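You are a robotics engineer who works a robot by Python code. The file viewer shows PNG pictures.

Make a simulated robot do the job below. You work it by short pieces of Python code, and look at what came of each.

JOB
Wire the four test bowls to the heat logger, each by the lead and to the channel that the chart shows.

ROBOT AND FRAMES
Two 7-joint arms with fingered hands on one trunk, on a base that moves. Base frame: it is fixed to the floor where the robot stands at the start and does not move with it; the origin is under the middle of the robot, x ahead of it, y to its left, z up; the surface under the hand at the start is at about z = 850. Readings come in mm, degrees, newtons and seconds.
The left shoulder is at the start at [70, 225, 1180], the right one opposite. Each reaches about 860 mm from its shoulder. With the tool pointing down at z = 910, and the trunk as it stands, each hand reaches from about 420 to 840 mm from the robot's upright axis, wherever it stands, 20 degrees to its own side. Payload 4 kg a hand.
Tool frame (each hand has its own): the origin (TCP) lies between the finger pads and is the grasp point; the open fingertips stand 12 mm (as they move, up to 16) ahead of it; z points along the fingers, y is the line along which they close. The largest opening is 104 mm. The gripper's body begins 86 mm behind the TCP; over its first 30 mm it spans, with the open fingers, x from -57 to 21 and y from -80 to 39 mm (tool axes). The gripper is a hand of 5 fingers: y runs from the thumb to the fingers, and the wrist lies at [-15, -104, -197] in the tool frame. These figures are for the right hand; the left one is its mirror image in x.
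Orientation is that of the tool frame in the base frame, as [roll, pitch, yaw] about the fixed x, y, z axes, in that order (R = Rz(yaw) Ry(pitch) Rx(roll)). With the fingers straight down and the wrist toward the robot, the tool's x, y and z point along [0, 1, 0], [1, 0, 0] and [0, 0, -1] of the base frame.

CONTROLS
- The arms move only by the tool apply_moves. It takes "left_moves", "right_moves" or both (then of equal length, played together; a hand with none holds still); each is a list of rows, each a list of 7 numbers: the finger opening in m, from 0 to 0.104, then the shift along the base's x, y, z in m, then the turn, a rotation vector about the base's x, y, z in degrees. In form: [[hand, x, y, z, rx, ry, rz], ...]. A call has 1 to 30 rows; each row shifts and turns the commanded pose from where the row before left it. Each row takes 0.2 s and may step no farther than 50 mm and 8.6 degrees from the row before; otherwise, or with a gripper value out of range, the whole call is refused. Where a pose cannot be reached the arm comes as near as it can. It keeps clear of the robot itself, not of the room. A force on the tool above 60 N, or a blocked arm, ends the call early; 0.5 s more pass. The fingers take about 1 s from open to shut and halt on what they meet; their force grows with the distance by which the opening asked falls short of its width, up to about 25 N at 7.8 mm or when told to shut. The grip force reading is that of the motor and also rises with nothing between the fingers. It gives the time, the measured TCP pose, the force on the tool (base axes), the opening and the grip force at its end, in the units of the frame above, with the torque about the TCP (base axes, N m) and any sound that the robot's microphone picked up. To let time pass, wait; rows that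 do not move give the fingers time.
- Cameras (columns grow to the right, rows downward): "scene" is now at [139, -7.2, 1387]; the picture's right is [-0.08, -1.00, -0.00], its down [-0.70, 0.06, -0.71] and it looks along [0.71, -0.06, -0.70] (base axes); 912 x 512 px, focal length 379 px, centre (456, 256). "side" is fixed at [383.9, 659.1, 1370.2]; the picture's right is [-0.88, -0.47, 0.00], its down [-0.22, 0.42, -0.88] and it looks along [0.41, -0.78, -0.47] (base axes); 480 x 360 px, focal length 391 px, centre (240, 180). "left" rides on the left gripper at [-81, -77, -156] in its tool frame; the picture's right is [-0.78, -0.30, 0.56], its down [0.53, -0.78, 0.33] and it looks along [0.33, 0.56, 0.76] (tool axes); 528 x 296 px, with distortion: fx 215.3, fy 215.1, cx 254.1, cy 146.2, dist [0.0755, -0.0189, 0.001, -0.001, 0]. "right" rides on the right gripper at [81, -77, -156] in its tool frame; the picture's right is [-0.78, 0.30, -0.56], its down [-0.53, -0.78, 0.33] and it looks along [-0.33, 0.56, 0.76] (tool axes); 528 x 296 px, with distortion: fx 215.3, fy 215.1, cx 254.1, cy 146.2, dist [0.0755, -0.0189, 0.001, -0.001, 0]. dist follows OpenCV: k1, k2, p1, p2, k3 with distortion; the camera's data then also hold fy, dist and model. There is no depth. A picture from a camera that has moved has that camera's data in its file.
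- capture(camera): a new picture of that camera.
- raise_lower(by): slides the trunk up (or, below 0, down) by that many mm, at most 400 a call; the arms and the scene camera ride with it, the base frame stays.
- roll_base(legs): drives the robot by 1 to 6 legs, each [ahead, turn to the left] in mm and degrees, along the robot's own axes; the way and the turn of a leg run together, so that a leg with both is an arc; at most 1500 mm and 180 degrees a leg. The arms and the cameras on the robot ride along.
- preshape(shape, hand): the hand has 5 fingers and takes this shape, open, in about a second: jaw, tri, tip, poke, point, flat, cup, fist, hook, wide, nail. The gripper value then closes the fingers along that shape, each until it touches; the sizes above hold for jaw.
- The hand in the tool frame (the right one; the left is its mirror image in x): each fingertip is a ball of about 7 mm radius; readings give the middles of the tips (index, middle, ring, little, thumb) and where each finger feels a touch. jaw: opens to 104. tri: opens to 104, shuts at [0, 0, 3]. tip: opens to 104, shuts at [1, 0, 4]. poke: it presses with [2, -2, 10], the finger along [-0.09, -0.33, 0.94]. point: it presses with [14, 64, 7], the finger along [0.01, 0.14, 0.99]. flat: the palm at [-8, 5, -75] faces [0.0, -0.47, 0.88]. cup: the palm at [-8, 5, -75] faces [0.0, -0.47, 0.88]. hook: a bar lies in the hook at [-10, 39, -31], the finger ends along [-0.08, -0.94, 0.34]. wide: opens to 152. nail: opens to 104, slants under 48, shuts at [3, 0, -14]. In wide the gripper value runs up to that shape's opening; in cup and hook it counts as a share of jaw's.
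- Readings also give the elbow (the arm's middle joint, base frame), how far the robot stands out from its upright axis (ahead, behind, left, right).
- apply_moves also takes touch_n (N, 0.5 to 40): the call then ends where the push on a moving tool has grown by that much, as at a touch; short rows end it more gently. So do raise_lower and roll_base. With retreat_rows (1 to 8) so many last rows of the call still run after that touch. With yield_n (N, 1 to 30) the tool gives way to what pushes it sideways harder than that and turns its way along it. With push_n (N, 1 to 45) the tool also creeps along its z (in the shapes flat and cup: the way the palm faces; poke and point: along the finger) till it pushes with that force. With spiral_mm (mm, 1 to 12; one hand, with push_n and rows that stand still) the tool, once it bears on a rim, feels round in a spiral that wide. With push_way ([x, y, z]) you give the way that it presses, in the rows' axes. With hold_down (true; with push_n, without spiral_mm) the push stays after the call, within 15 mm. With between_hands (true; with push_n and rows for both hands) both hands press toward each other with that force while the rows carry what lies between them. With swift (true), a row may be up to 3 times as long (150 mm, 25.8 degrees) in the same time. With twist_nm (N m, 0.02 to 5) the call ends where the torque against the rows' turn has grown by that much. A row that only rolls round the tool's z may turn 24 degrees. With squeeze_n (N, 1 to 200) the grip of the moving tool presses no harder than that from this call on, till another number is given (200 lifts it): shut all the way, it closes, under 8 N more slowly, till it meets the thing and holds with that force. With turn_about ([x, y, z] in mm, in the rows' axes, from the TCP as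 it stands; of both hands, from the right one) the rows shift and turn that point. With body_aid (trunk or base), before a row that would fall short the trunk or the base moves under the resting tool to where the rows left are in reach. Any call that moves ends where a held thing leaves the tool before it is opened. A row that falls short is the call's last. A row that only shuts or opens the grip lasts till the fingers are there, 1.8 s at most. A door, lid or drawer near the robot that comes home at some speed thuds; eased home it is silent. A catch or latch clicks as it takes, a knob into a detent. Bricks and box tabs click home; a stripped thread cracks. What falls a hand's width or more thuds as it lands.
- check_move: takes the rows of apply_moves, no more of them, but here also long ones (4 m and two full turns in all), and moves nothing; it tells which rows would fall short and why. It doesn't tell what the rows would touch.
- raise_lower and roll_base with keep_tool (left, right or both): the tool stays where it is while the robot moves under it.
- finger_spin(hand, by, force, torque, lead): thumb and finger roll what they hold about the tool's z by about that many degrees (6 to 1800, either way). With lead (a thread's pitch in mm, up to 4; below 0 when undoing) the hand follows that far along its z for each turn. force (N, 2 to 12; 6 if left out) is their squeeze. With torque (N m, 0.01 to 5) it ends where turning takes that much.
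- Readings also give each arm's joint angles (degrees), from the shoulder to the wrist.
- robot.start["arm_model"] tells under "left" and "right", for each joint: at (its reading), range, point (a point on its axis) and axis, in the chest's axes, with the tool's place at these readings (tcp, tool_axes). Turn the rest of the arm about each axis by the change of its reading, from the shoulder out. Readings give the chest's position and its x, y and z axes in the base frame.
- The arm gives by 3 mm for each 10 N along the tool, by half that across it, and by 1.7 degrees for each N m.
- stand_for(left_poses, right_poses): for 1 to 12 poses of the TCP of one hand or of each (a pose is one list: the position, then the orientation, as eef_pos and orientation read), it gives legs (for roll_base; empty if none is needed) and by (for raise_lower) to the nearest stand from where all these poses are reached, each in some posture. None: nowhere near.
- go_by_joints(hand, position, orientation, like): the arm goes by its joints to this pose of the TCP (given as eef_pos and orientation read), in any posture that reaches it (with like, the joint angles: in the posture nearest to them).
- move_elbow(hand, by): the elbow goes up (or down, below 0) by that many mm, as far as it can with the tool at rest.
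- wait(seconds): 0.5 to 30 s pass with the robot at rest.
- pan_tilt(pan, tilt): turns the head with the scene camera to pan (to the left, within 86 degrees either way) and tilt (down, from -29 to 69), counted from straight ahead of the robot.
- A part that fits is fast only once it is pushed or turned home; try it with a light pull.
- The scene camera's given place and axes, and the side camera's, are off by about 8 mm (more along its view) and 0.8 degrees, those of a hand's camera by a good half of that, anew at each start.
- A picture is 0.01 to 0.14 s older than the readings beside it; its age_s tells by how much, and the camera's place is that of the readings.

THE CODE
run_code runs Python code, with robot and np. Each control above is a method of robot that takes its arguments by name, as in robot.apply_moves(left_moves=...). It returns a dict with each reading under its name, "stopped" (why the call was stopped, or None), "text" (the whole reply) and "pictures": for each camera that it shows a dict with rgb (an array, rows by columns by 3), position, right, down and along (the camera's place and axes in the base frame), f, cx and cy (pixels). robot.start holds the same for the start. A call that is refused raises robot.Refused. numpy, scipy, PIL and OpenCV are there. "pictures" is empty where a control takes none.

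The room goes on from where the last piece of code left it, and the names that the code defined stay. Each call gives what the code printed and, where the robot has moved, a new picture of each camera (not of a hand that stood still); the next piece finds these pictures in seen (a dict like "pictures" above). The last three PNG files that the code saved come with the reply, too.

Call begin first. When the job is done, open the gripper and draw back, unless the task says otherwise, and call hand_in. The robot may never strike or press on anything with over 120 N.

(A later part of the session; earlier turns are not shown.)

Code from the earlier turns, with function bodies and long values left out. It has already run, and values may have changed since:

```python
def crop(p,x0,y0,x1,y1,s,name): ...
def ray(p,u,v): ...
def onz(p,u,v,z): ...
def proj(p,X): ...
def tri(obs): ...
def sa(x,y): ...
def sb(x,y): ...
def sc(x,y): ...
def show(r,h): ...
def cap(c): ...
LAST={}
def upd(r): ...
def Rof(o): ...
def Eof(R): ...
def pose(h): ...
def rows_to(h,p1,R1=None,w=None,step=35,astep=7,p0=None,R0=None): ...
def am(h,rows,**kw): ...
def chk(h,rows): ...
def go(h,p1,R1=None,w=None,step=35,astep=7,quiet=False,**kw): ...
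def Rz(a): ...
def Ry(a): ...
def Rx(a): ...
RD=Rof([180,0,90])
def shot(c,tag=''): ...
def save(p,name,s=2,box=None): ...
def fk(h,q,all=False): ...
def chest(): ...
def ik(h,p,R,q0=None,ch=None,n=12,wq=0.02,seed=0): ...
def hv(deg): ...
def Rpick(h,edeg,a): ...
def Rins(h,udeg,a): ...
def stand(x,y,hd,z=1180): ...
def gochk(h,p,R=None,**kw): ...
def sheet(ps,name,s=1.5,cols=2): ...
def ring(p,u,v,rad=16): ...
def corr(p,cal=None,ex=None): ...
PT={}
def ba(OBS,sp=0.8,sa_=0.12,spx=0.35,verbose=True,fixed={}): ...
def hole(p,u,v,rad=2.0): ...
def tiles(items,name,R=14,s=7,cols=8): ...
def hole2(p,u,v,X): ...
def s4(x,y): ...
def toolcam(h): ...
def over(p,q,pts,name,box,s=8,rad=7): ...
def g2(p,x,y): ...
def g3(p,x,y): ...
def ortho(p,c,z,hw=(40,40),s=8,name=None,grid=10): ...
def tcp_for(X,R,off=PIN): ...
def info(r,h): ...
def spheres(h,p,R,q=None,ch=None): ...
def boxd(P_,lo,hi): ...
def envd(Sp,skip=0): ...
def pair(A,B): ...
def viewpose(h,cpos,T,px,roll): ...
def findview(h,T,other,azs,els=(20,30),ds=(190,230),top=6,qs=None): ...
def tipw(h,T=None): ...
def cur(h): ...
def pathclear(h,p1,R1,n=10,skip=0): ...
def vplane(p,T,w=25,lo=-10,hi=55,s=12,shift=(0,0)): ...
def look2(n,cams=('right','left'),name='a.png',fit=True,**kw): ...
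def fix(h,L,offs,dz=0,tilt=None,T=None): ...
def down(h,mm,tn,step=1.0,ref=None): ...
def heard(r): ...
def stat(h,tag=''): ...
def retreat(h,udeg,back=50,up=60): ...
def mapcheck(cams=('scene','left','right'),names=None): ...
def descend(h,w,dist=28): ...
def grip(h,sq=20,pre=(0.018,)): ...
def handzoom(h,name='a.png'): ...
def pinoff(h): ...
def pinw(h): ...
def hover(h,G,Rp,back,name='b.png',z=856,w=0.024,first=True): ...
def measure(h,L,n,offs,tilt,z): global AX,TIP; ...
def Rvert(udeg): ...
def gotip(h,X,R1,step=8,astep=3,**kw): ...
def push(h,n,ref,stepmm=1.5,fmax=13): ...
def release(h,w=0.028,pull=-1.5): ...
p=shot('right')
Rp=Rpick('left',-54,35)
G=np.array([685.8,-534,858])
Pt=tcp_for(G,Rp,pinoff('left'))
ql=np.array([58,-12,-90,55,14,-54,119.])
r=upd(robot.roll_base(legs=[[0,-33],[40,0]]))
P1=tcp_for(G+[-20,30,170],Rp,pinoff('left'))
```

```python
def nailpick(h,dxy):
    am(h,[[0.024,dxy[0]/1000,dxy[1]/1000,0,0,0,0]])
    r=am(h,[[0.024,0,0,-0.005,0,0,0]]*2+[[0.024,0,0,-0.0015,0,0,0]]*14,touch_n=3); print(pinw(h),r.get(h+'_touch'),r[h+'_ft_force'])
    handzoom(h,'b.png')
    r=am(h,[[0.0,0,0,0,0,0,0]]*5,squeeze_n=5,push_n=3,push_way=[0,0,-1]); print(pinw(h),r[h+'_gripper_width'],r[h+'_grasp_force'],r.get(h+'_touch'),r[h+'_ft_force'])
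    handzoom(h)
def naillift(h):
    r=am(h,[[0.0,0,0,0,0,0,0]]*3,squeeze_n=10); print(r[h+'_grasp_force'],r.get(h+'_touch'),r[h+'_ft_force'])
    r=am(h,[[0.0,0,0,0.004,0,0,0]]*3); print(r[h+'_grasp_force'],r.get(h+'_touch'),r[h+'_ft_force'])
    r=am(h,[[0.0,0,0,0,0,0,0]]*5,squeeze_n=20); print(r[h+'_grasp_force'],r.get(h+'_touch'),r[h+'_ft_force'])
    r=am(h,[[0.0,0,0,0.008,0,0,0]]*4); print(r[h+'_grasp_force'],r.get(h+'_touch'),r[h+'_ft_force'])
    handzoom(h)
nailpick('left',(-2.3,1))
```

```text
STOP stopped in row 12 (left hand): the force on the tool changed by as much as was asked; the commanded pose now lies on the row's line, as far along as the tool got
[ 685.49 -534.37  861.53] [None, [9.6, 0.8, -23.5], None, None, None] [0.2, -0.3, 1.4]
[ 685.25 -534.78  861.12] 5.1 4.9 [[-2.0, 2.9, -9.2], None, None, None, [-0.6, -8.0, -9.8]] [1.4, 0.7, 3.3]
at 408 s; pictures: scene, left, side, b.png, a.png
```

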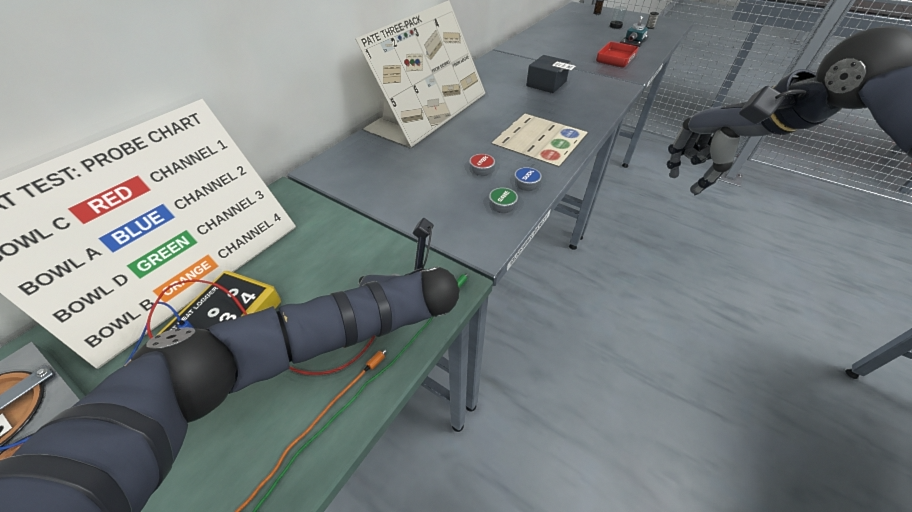

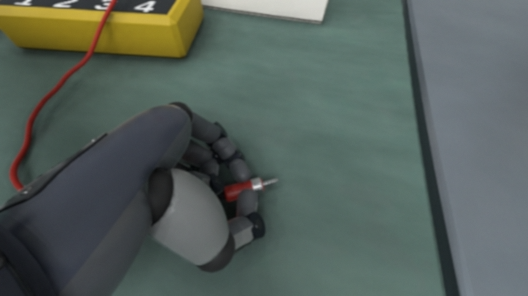

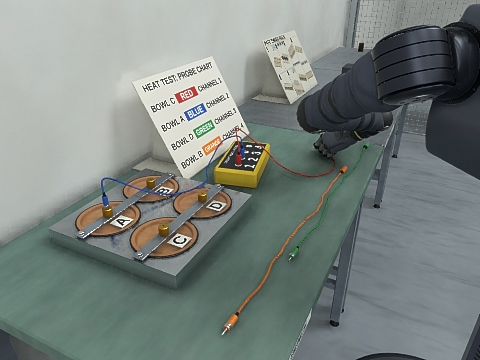

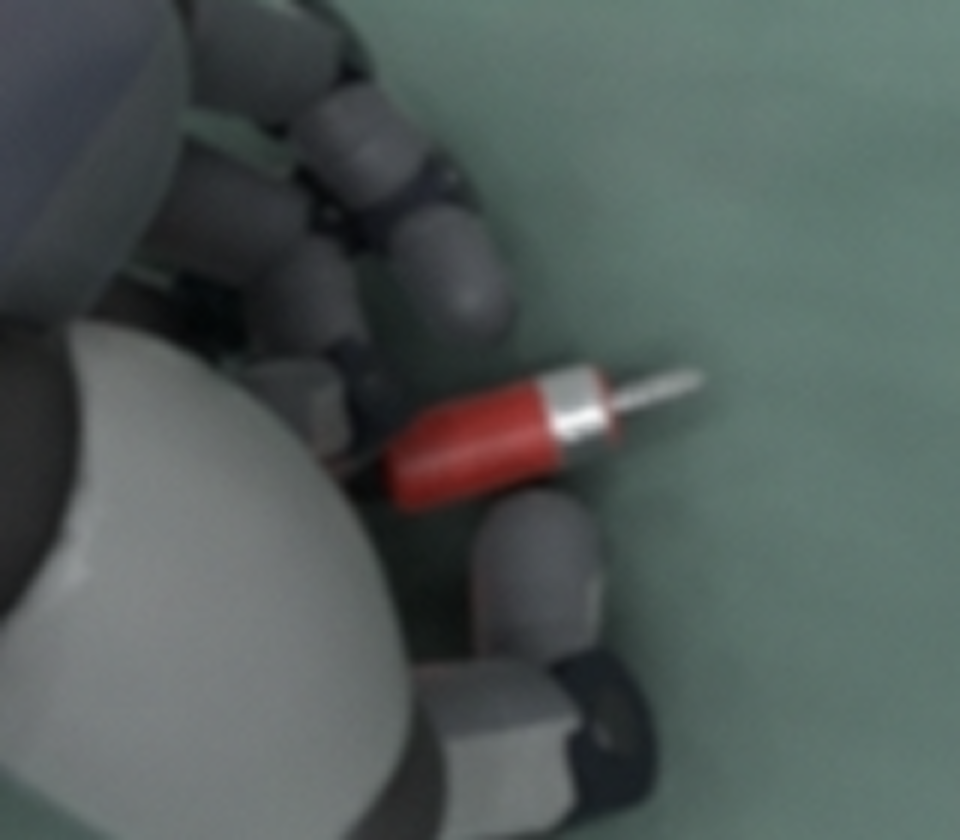

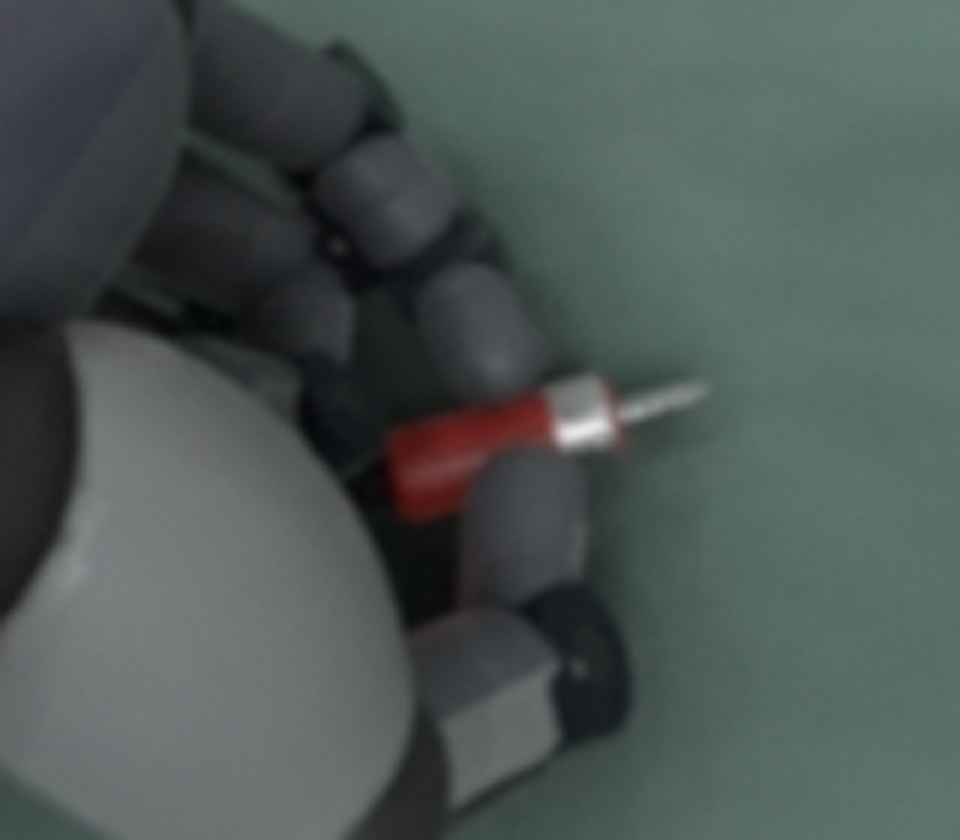

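```python
r=am('left',[[0.0,0,0,0,0,0,0]]*3,squeeze_n=1.5); print(pinw('left'),r['left_gripper_width'],r['left_grasp_force'],r.get('left_touch'),r['left_ft_force'])
r=am('left',[[0.0,0,0,0,0,0,0]]*8,push_n=6,push_way=[0,0,-1]); print(pinw('left'),r['left_gripper_width'],r['left_grasp_force'],r.get('left_touch'),r['left_ft_force'])
handzoom('left')
```

```text
[ 685.15 -534.78  861.12] 4.5 1.4 [[-2.1, 3.3, -10.3], None, None, None, [-1.1, -8.0, -9.2]] [0.3, -0.2, 3.5]
[ 684.44 -533.78  860.12] 4.9 1.4 [[-1.8, 2.4, -10.0], None, None, [50.2, 13.9, -39.0], [-1.9, -8.4, -11.3]] [1.0, 0.8, 5.8]
at 411 s; pictures: scene, side, a.png
```

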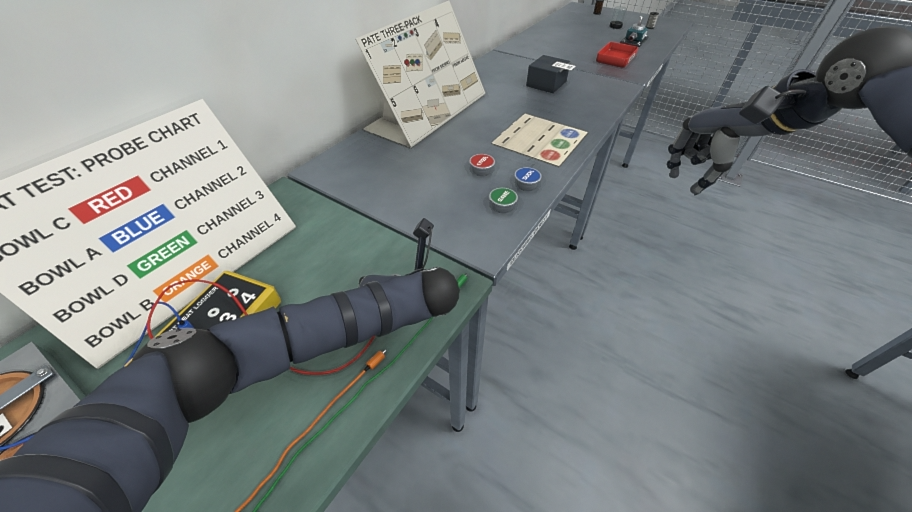

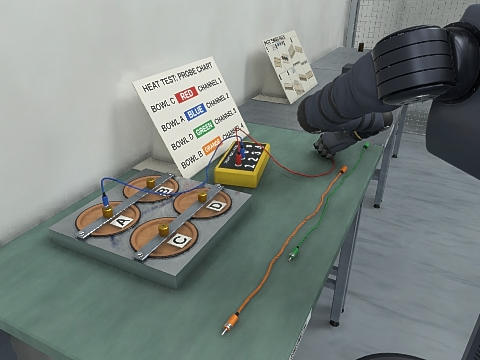

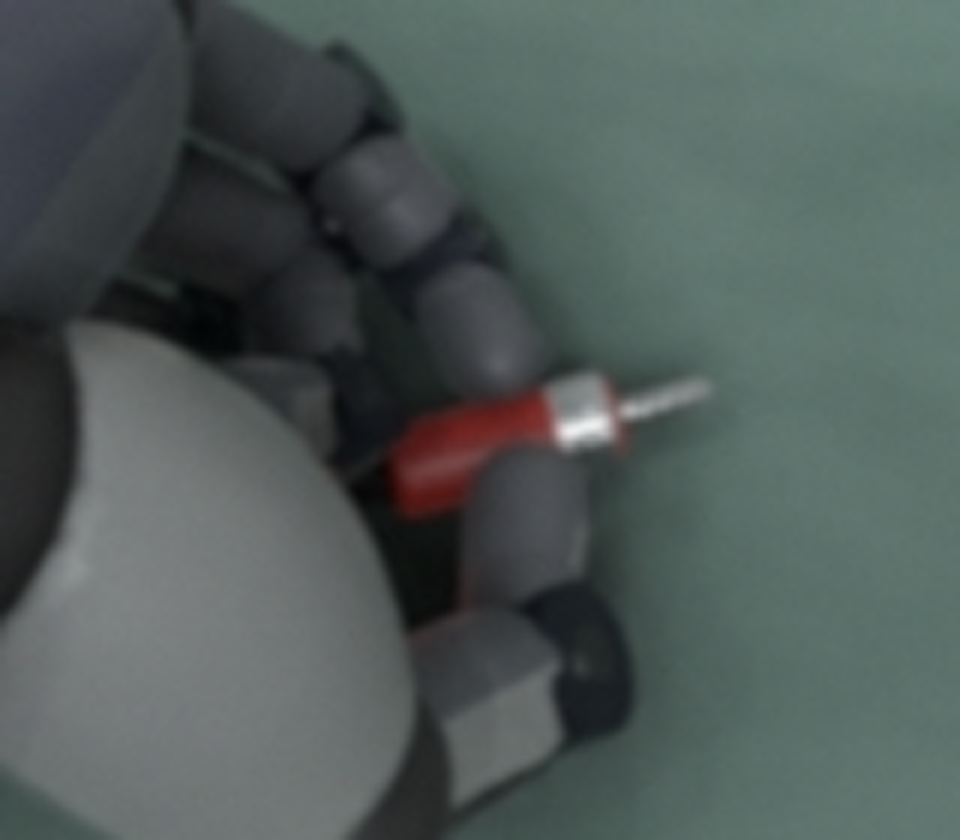

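```python
am('left',[[0.014,0,0,0.002,0,0,0],[0.024,0,0,0.003,0,0,0],[0.024,0,0,0.005,0,0,0],[0.024,0,0,0.005,0,0,0]],squeeze_n=5)
c=pinw('left'); Rp=Rpick('left',-54,31)
go('left',tcp_for(np.r_[c[:2]-hv(-54)[:2]*3,872],Rp,pinoff('left')),Rp,w=0.024,step=5,astep=3)
r=am('left',[[0.024,0,0,-0.0015,0,0,0]]*14,touch_n=3); print(pinw('left'),r.get('left_touch'),r['left_ft_force'])
handzoom('left','b.png')
```

```text
left at [ 683.9 -535.6  858.9] err 1.5 mm 0.4 deg F [0.0, -0.1, 0.6] w 24.7 J [60.9, 3.2, -89.5, 70.6, 20.5, -101.1, 160.8]
STOP stopped in row 12 (left hand): the force on the tool changed by as much as was asked; the commanded pose now lies on the row's line, as far along as the tool got
[ 681.89 -532.7   858.59] [None, None, None, None, [2.0, -22.2, -7.9]] [-1.3, 0.0, 1.9]
at 416 s; pictures: scene, left, side, b.png
```

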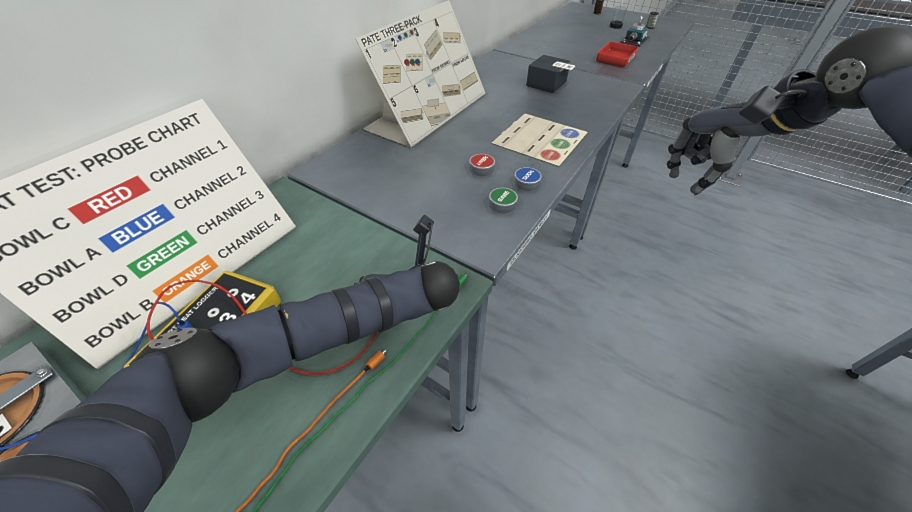

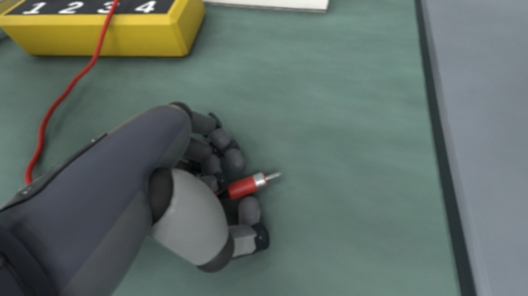

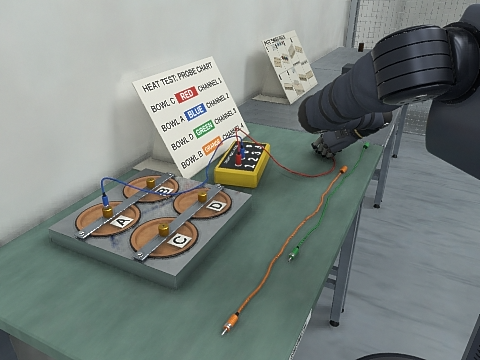

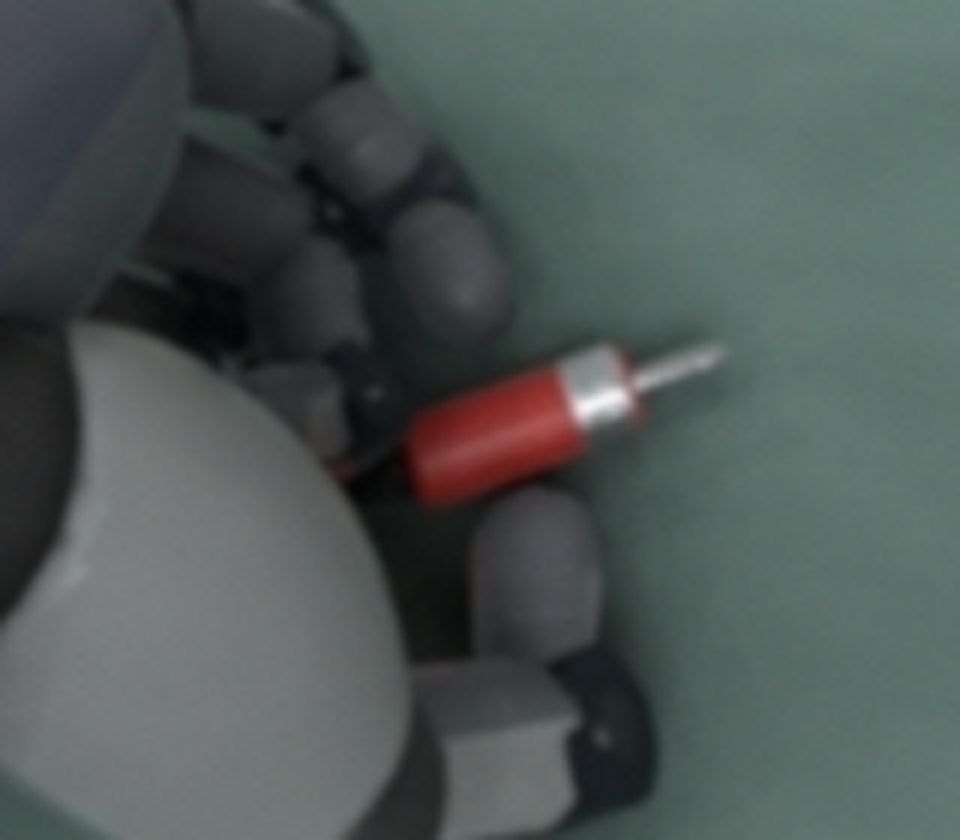

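```python
h='left'
r=am(h,[[0.0,0,0,0,0,0,0]]*5,squeeze_n=5,push_n=3,push_way=[0,0,-1]); print(pinw(h),r[h+'_gripper_width'],r[h+'_grasp_force'],r.get(h+'_touch'),r[h+'_ft_force'])
handzoom(h,'b.png')
naillift('left')
```

```text
[ 681.78 -532.38  858.08] 7.2 4.9 [[-3.0, 6.5, -11.4], None, None, None, [-0.7, -8.7, -11.4]] [-0.2, -1.3, 3.1]
9.5 [[-3.6, 5.1, -12.2], None, None, None, [-1.8, -7.9, -14.2]] [0.4, 0.2, 1.7]
4.2 [[-4.6, 4.0, -12.6], None, None, None, [-1.8, -6.4, -12.3]] [0.5, -1.0, -0.5]
8.8 [[-2.4, 4.5, -12.8], None, None, None, [-1.8, -8.2, -12.1]] [0.8, 0.0, 0.2]
8.8 [[-2.9, 4.0, -12.2], None, None, None, [-1.9, -8.5, -11.9]] [0.6, 0.2, -0.5]
at 422 s; pictures: scene, left, side, b.png, a.png
```

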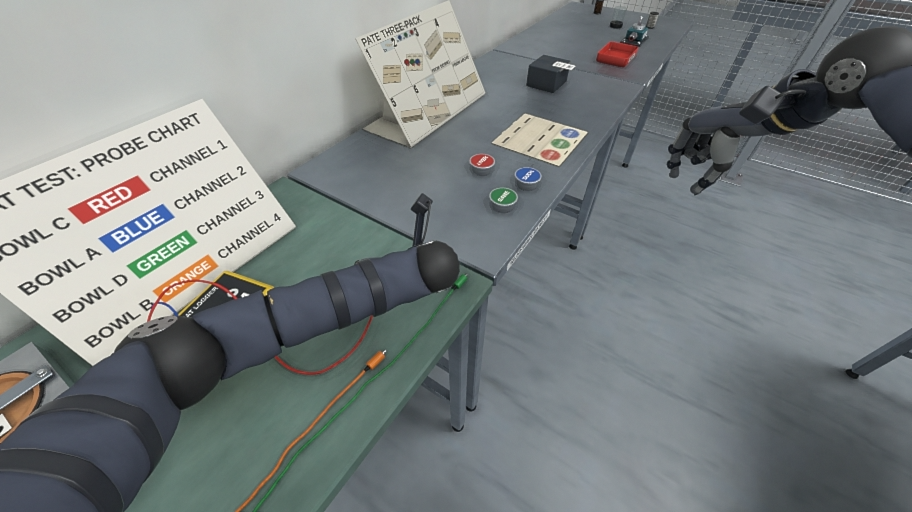

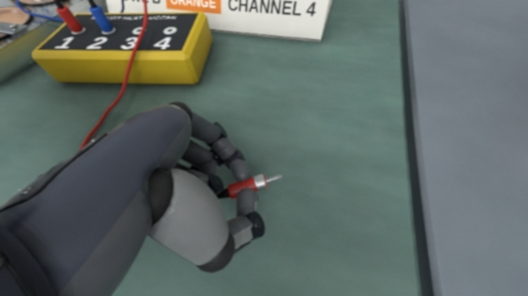

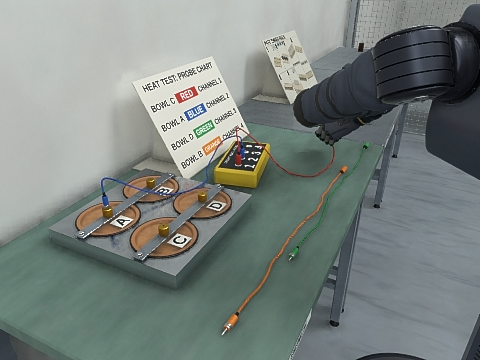

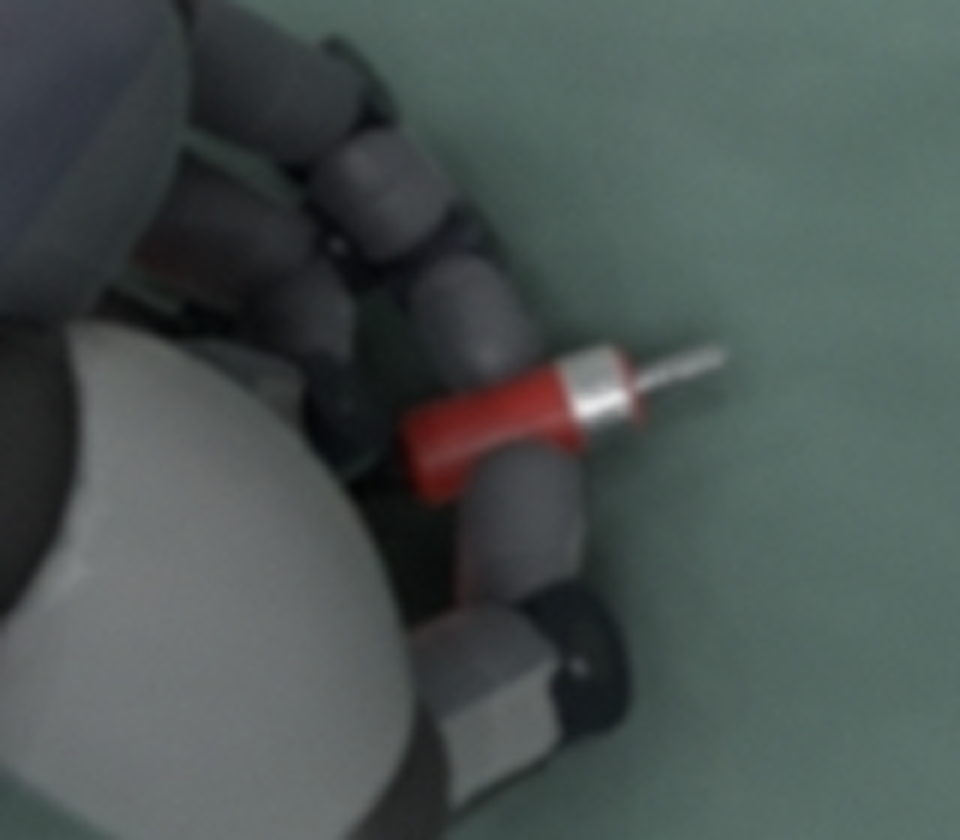

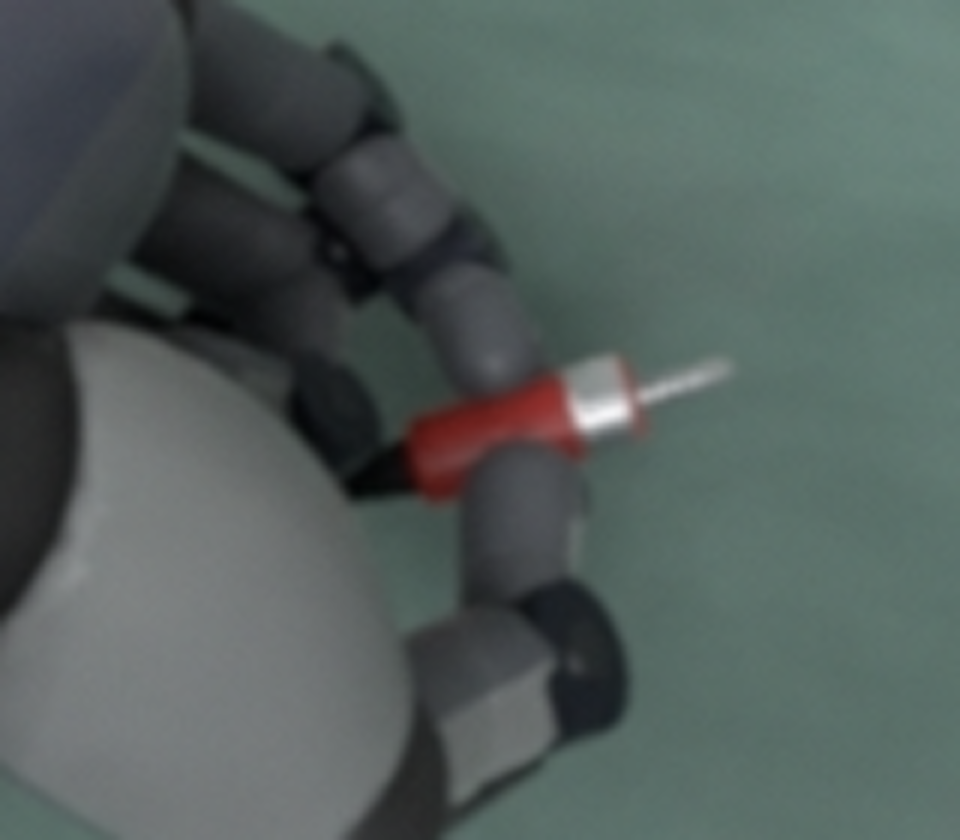

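```python
p0,R0=pose('left')
go('left',p0+[-10,40,90],R0,step=15)
Ri=Rins('left',15,31)
print(pathclear('left',[705,-390,1050],Ri))
gochk('left',[705,-390,1050],Ri,step=18,astep=5)
print(LAST['left_grasp_force'],LAST.get('left_touch')); handzoom('left')
```

```text
left at [ 676.4 -494.7  975.9] err 2.0 mm 0.1 deg F [-0.4, 2.1, 0.5] w 4.4 J [74.2, 11.6, -89.9, 93.6, 34.9, -115.5, 165.1]
((119, 'table'), 296)
left at [ 704.4 -390.1 1050.4] err 0.7 mm 0.4 deg F [-0.1, 0.4, -0.4] w 4.4 J [114.3, 15.6, -130.7, 124.3, 38.6, -93.2, 66.6]
9.1 [[-3.9, 3.6, -11.9], None, None, None, [-2.5, -7.8, -12.5]]
at 430 s; pictures: scene, left, side, a.png
```

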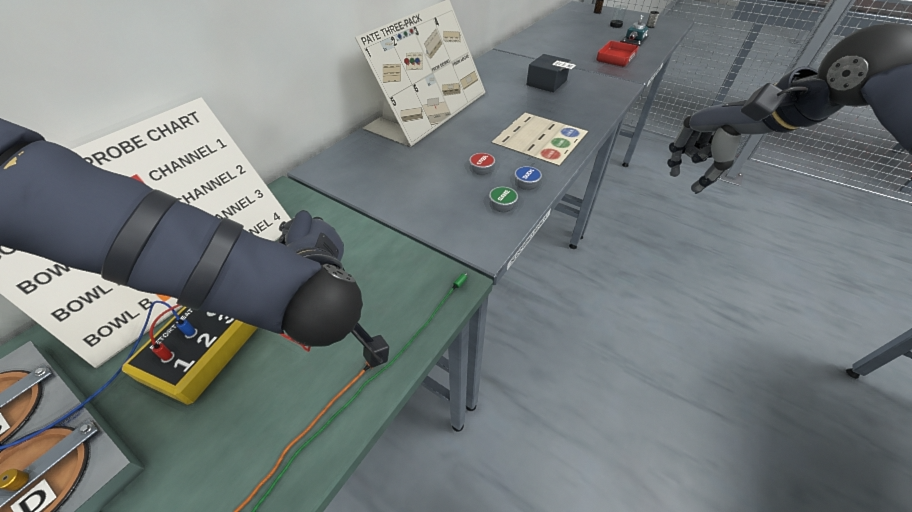

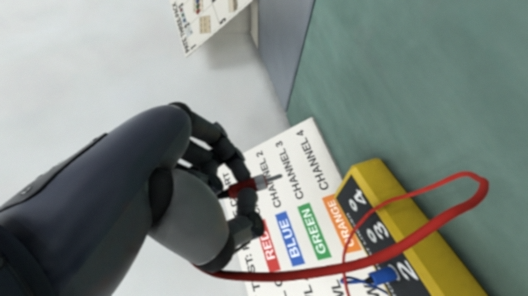

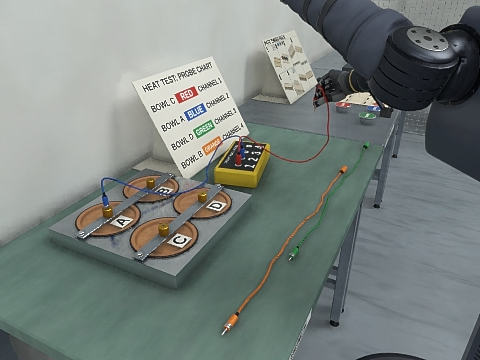

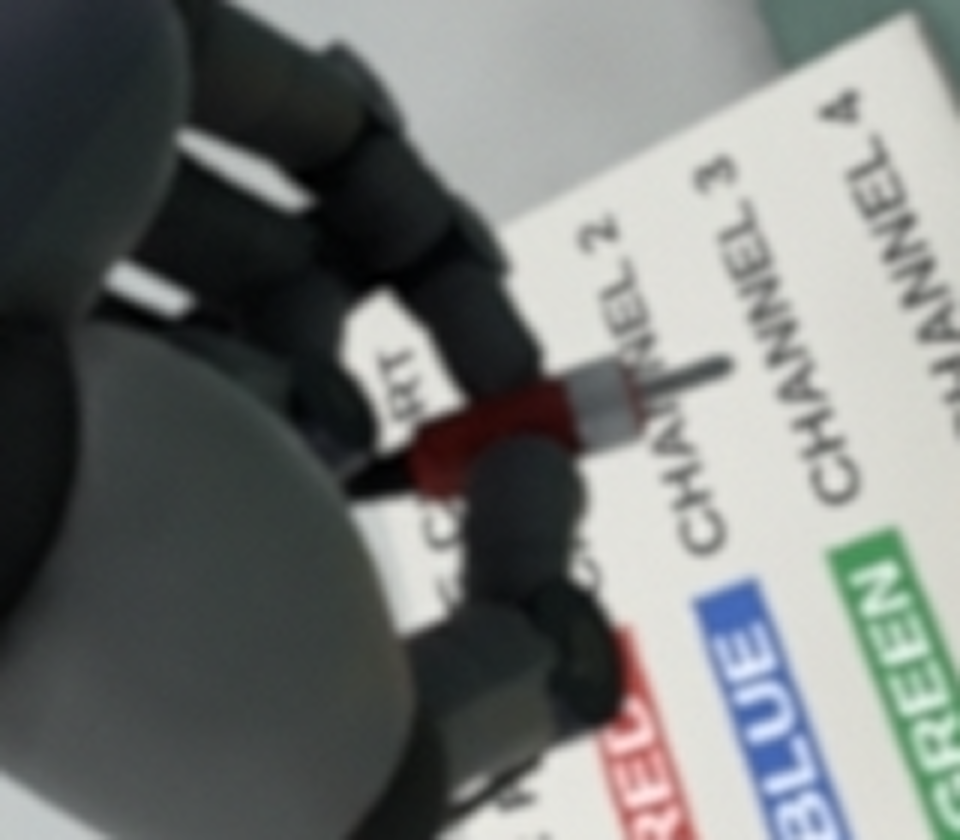

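```python
Rt=Rins('left',20,75)
print(pathclear('left',[680,-350,1050],Rt))
gochk('left',[680,-350,1050],Rt,step=12,astep=4)
print(LAST['left_grasp_force'],LAST.get('left_touch'))
d=shot('side'); save(d,'a.png',5,(210,30,400,200))
```

```text
((159, 'logger'), 342)
left at [ 682.1 -351.  1050.8] err 2.5 mm 0.2 deg F [0.3, 0.6, -0.4] w 4.4 J [115.8, 47.2, -118.9, 130.5, 55.5, -64.1, 63.6]
9.4 [[-3.0, 3.2, -12.5], None, None, None, [-3.1, -7.1, -12.6]]
at 433 s; pictures: scene, left, side, a.png
```

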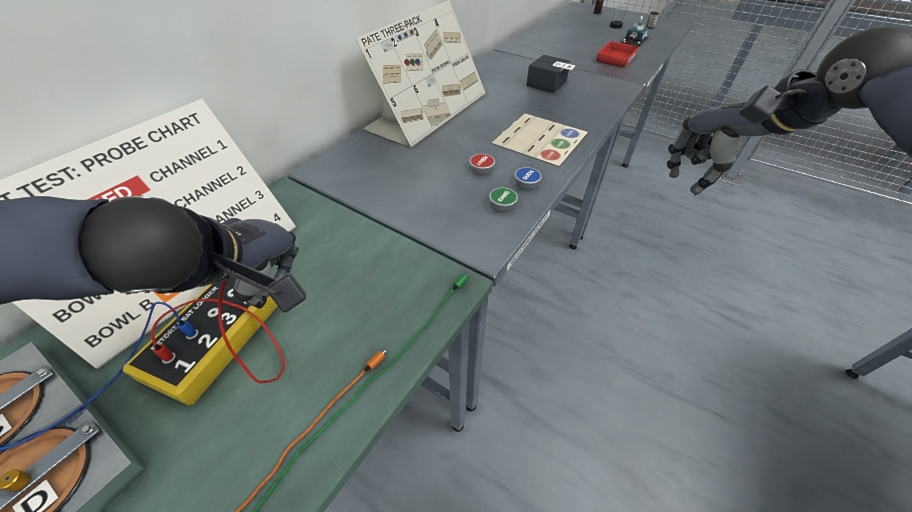

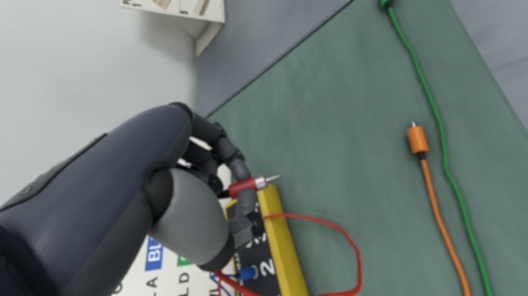

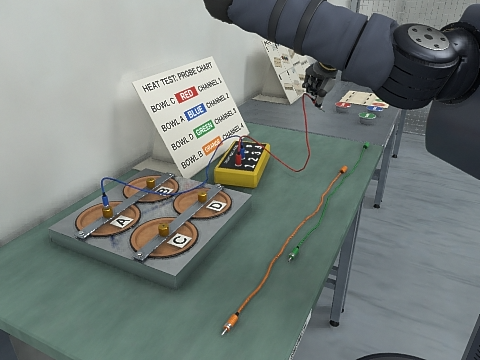

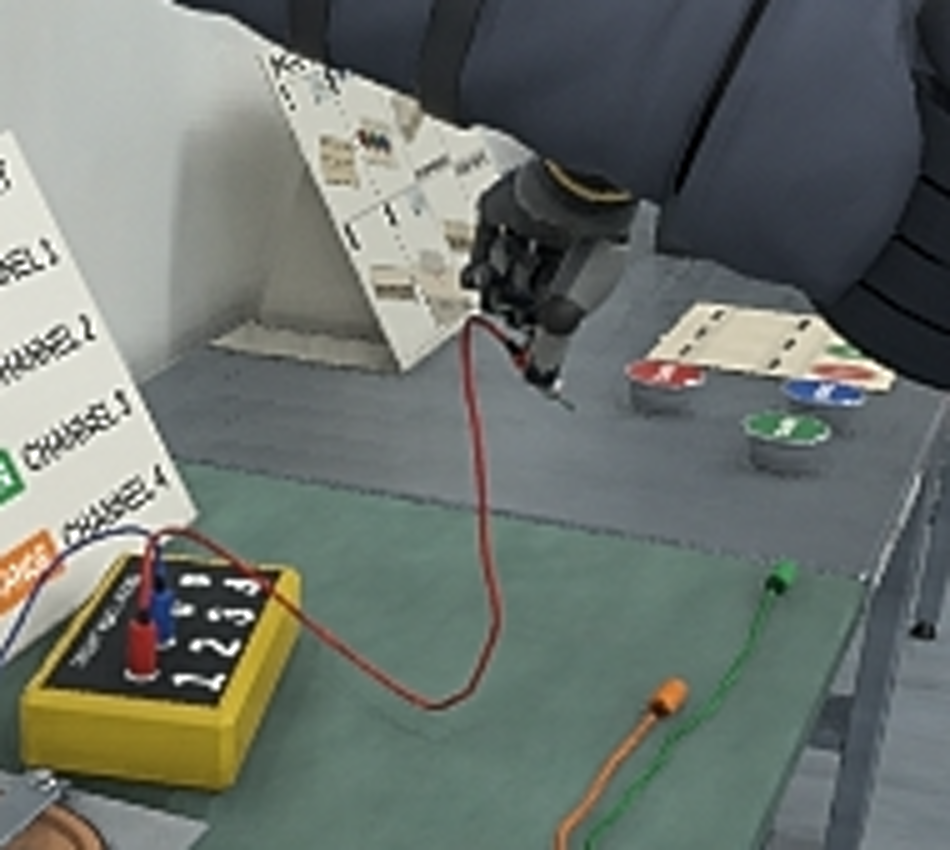

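```python
r=upd(robot.roll_base(legs=[[0,25]])); d=shot('side'); s=shot('scene'); save(s,'b.png',2,(200,100,750,450))
r=upd(robot.roll_base(legs=[[0,25]])); print(r['stopped'],r['robot x, y, heading'],r['left_eef_pos'],r['right_eef_pos'],r.get('left_touch'))
```

```text
None [229.1, -130.2, 5.3] [692.2, 73.9, 1051.5] [810.0, -534.2, 1101.4] [[-3.0, 3.5, -12.4], None, None, None, [-2.4, -6.7, -13.2]]
at 438 s; pictures: scene, right, left, side, b.png
```

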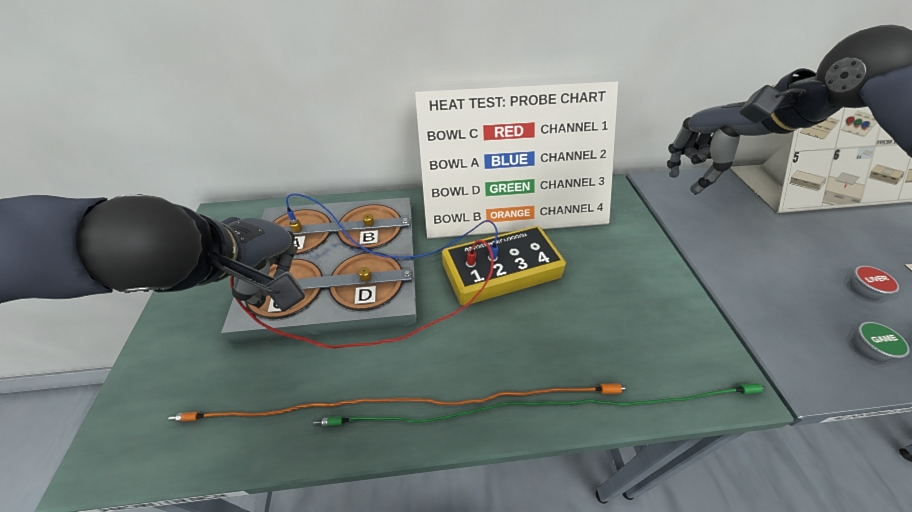

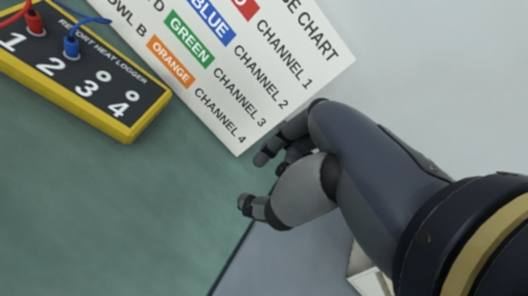

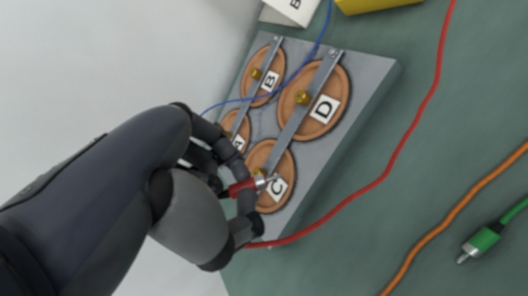

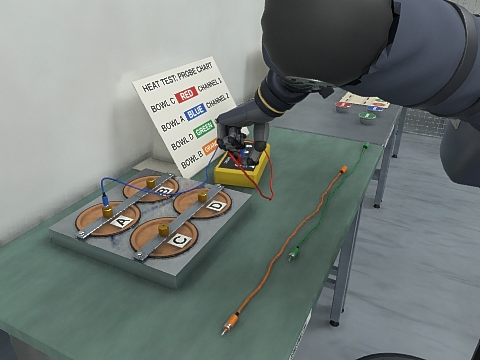

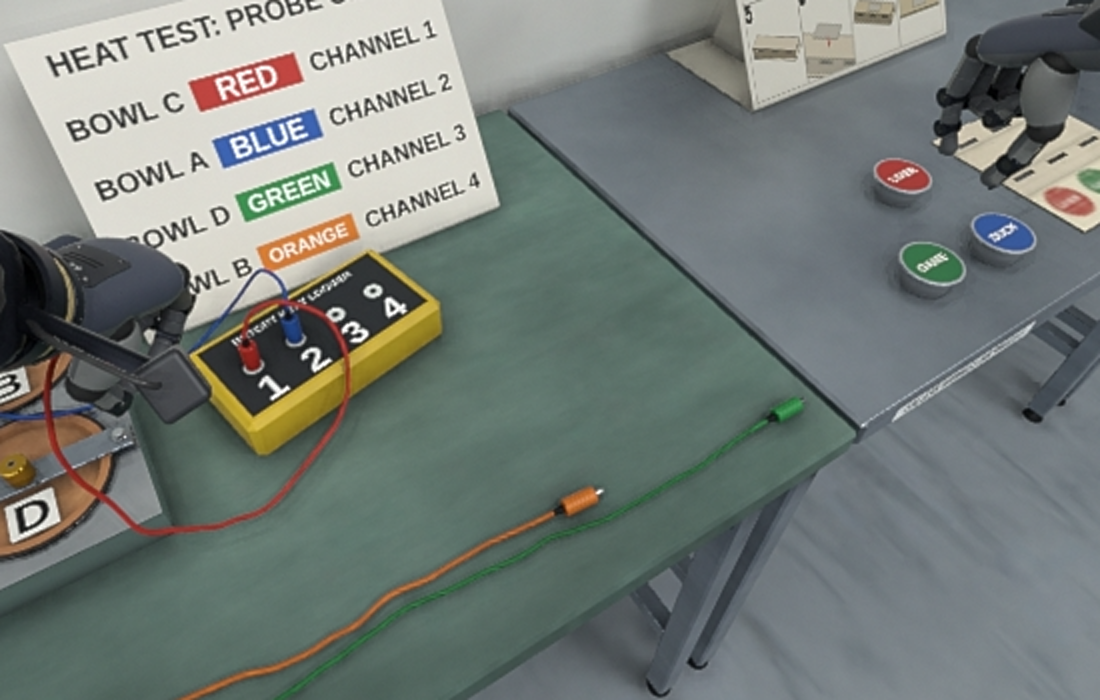

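```python
Rt=Rins('left',-5,85)
print(pathclear('left',[700,40,1040],Rt))
gochk('left',[700,40,1040],Rt,step=12,astep=4)
print(LAST['left_grasp_force'],LAST.get('left_touch'))
s=shot('scene'); save(s,'a.png',3,(200,150,600,400))
```

```text
((136, 'tray'), 383)
left at [ 699.1   39.4 1038.8] err 1.6 mm 0.3 deg F [0.1, 0.3, -0.2] w 4.4 J [102.2, 48.3, -107.7, 102.6, 125.8, -54.0, -61.3]
8.9 [[-2.4, 2.7, -12.0], None, None, None, [-1.9, -6.6, -13.5]]
at 442 s; pictures: scene, left, side, a.png
```

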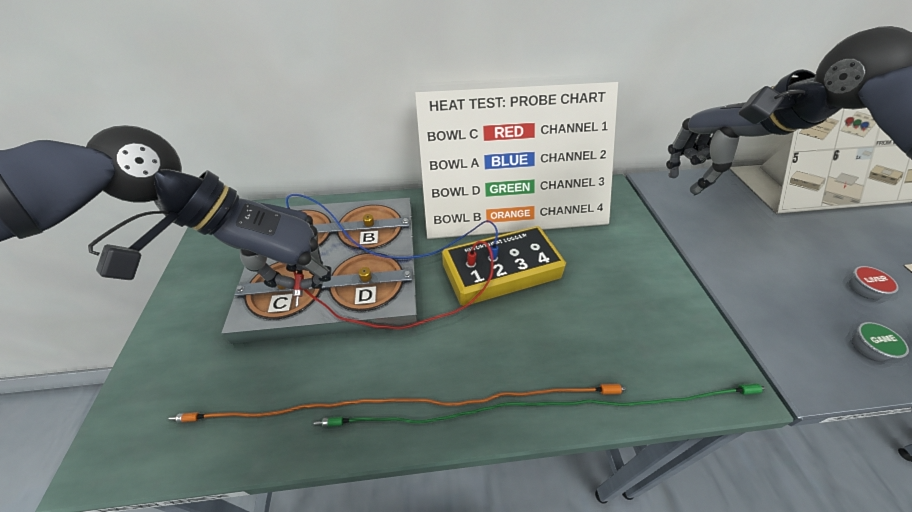

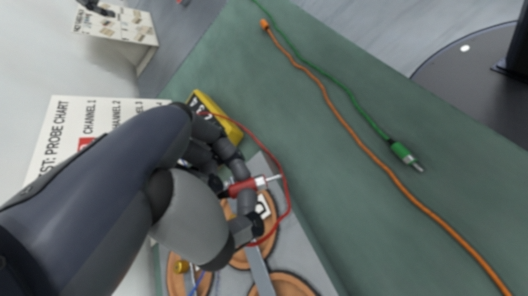

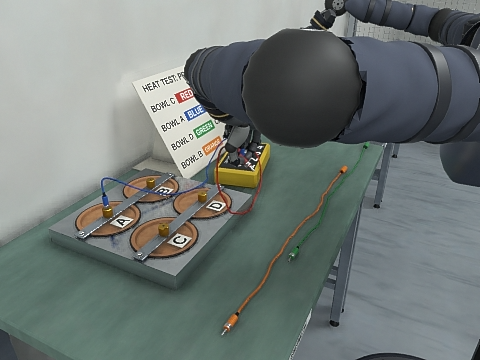

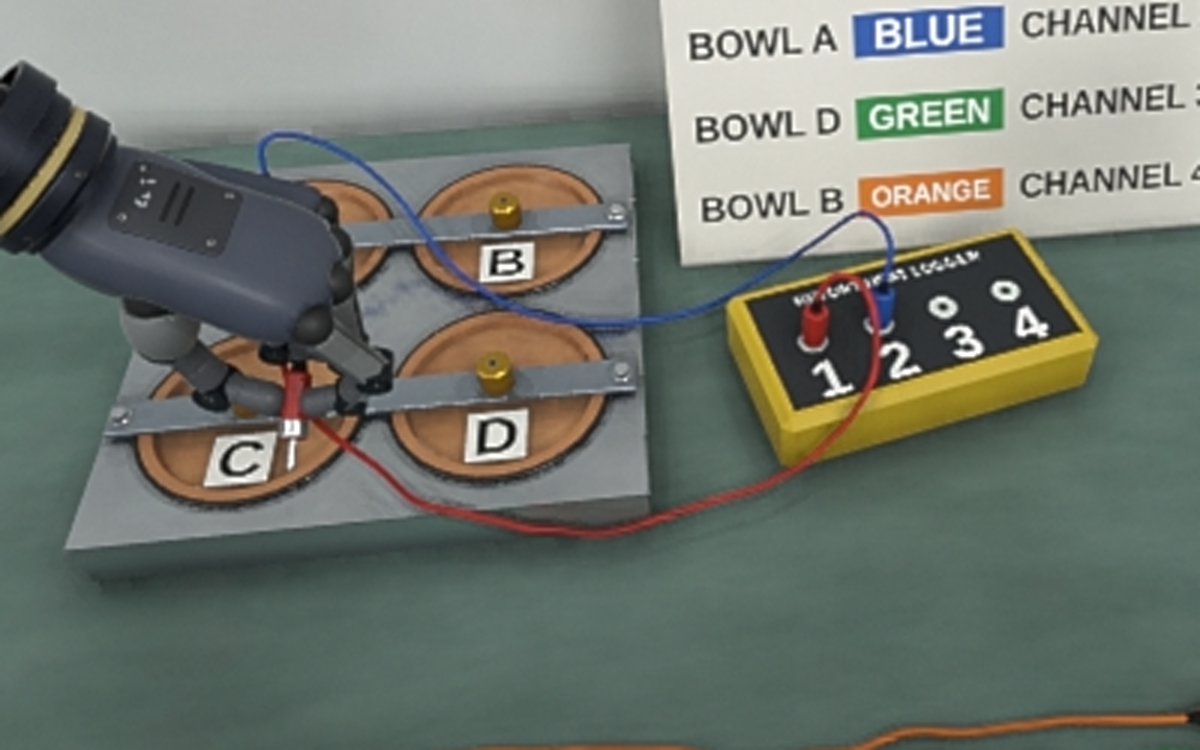

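```python
a0=29; AX=np.array([-np.cos(np.radians(a0)),0,np.sin(np.radians(a0))]); TIP=np.array([-2.5,-2.0,-12.5])+AX*29
U=0; Ri=Rvert(U)
P_=tcp_for(PT['C']+[-30,-20,80],Ri,TIP); print(pathclear('left',P_,Ri))
gochk('left',P_,Ri,step=12,astep=4); print(LAST.get('left_touch'))
gotip('left',PT['C']+[0,0,35],Ri)
Pt=tcp_for(PT['C']+[0,0,5],Ri,TIP); q=ik('left',Pt,Ri,np.array(LAST['left_joint angles']))[0]; oth=spheres('left',Pt,Ri,q[2]); print(q,envd(oth,4))
V=findview('right',PT['C']+[0,0,10],oth,[-100,-115,-130],ds=(220,260),top=5,qs=np.array([60,20,-60,58,-4,19,31.]))
```

```text
((110, 'tray'), 455)
left at [ 811.6  118.4 1020.9] err 2.2 mm 0.2 deg F [0.4, 0.4, 0.6] w 4.4 J [85.3, 63.9, -105.0, 109.2, 70.4, -5.4, -60.3]
[[-3.2, 3.7, -11.3], None, None, None, [-1.9, -7.1, -11.6]]
tip err [-1.43  0.69 -0.55] touch [[-3.0, 3.8, -11.8], None, None, None, [-2.5, -7.1, -12.3]] gf 9.1 J [97.1, 54.8, -129.5, 97.6, 68.5, 11.8, -52.8]
(np.float64(0.0), 31, array([  84.,   56., -116.,   94.,   52.,    9.,  -43.]), array([ 448.,  383., 1213.])) (63, 'tray')
0 (-115, 20, 220, (58, 150), 30) [ 894.   74. 1042.] [118.  30. 149.] 35 [ 57.  12. -70.  66.  15.  14.  11.] (69, 'blueA') 68
1 (-115, 30, 220, (58, 150), 30) [ 902.   93. 1046.] [129.  30. 155.] 32 [ 66.   9. -76.  64. -23.   6.  57.] (64, 'blueA') 71
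2 (-130, 20, 220, (58, 150), 30) [ 874.   60. 1042.] [118.  30. 134.] 33 [ 43.  10. -57.  82. -41. -10.  50.] (81, 'blueA2') 62
3 (-130, 30, 220, (58, 150), 30) [ 887.   76. 1046.] [129.  30. 140.] 34 [ 59.  11. -72.  79. -13. -19.  40.] (76, 'blueA') 65
4 (-100, 20, 260, (108, 150), 30) [ 893.   67. 1033.] [125.  29. 172.] 31 [ 65.   8. -71.  47. -19.  41.  50.] (63, 'blueA2') 67
173 candidates
at 447 s; pictures: scene, left, side
```

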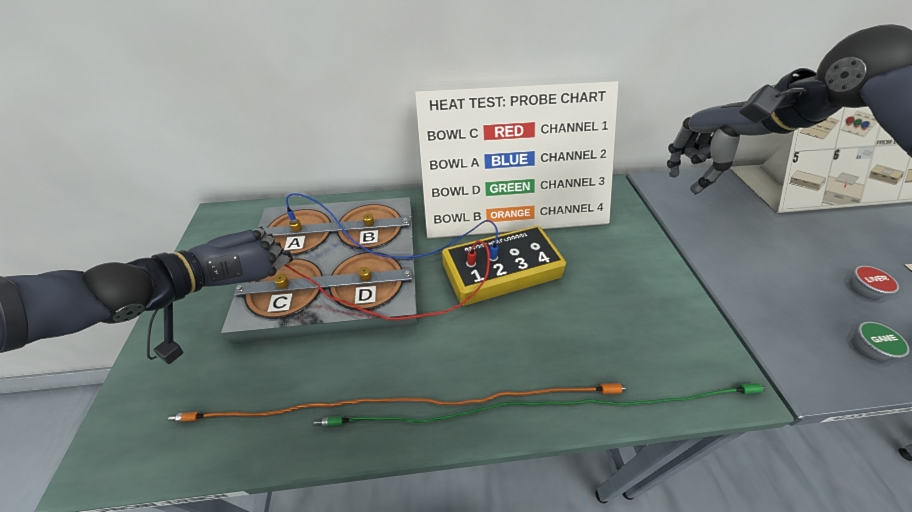

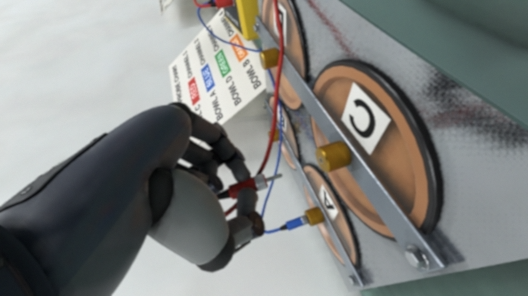

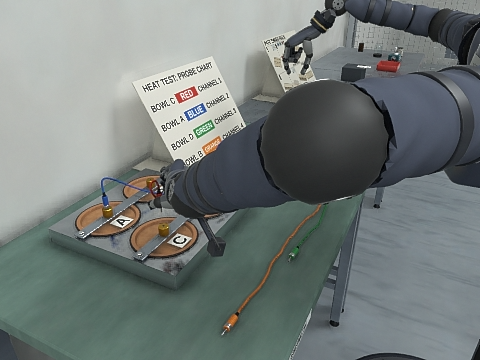

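```python
pv,Rv,_=V[0]
P1=pv+[-60,-200,100]; print(pathclear('right',P1,Rv))
if gochk('right',P1,Rv):
    P2=pv+[-5,-10,5]; print(pathclear('right',P2,Rv)); gochk('right',P2,Rv,step=20)
L=look2('C',cams=('left','right'),fit=False,hi=85,s=10)
```

```text
((125, 'table'), 224)
right at [ 834.2 -122.4 1143. ] err 3.3 mm 0.2 deg F [0.4, -0.6, 0.0] w 26.8 J [70.1, 51.6, -80.4, 104.5, 45.6, 12.7, 0.9]
((76, 'blueA'), 60)
right at [ 888.7   63.1 1046. ] err 1.8 mm 0.1 deg F [-0.7, 0.0, -0.4] w 26.8 J [61.4, 15.4, -77.4, 70.3, 39.8, 14.3, -7.4]
left shift px [0. 0.] right [-0.42 -0.91 -0.  ]
right shift px [0. 0.] right [ 0.91 -0.42  0.  ]
at 454 s; pictures: scene, right, side, a.png
```

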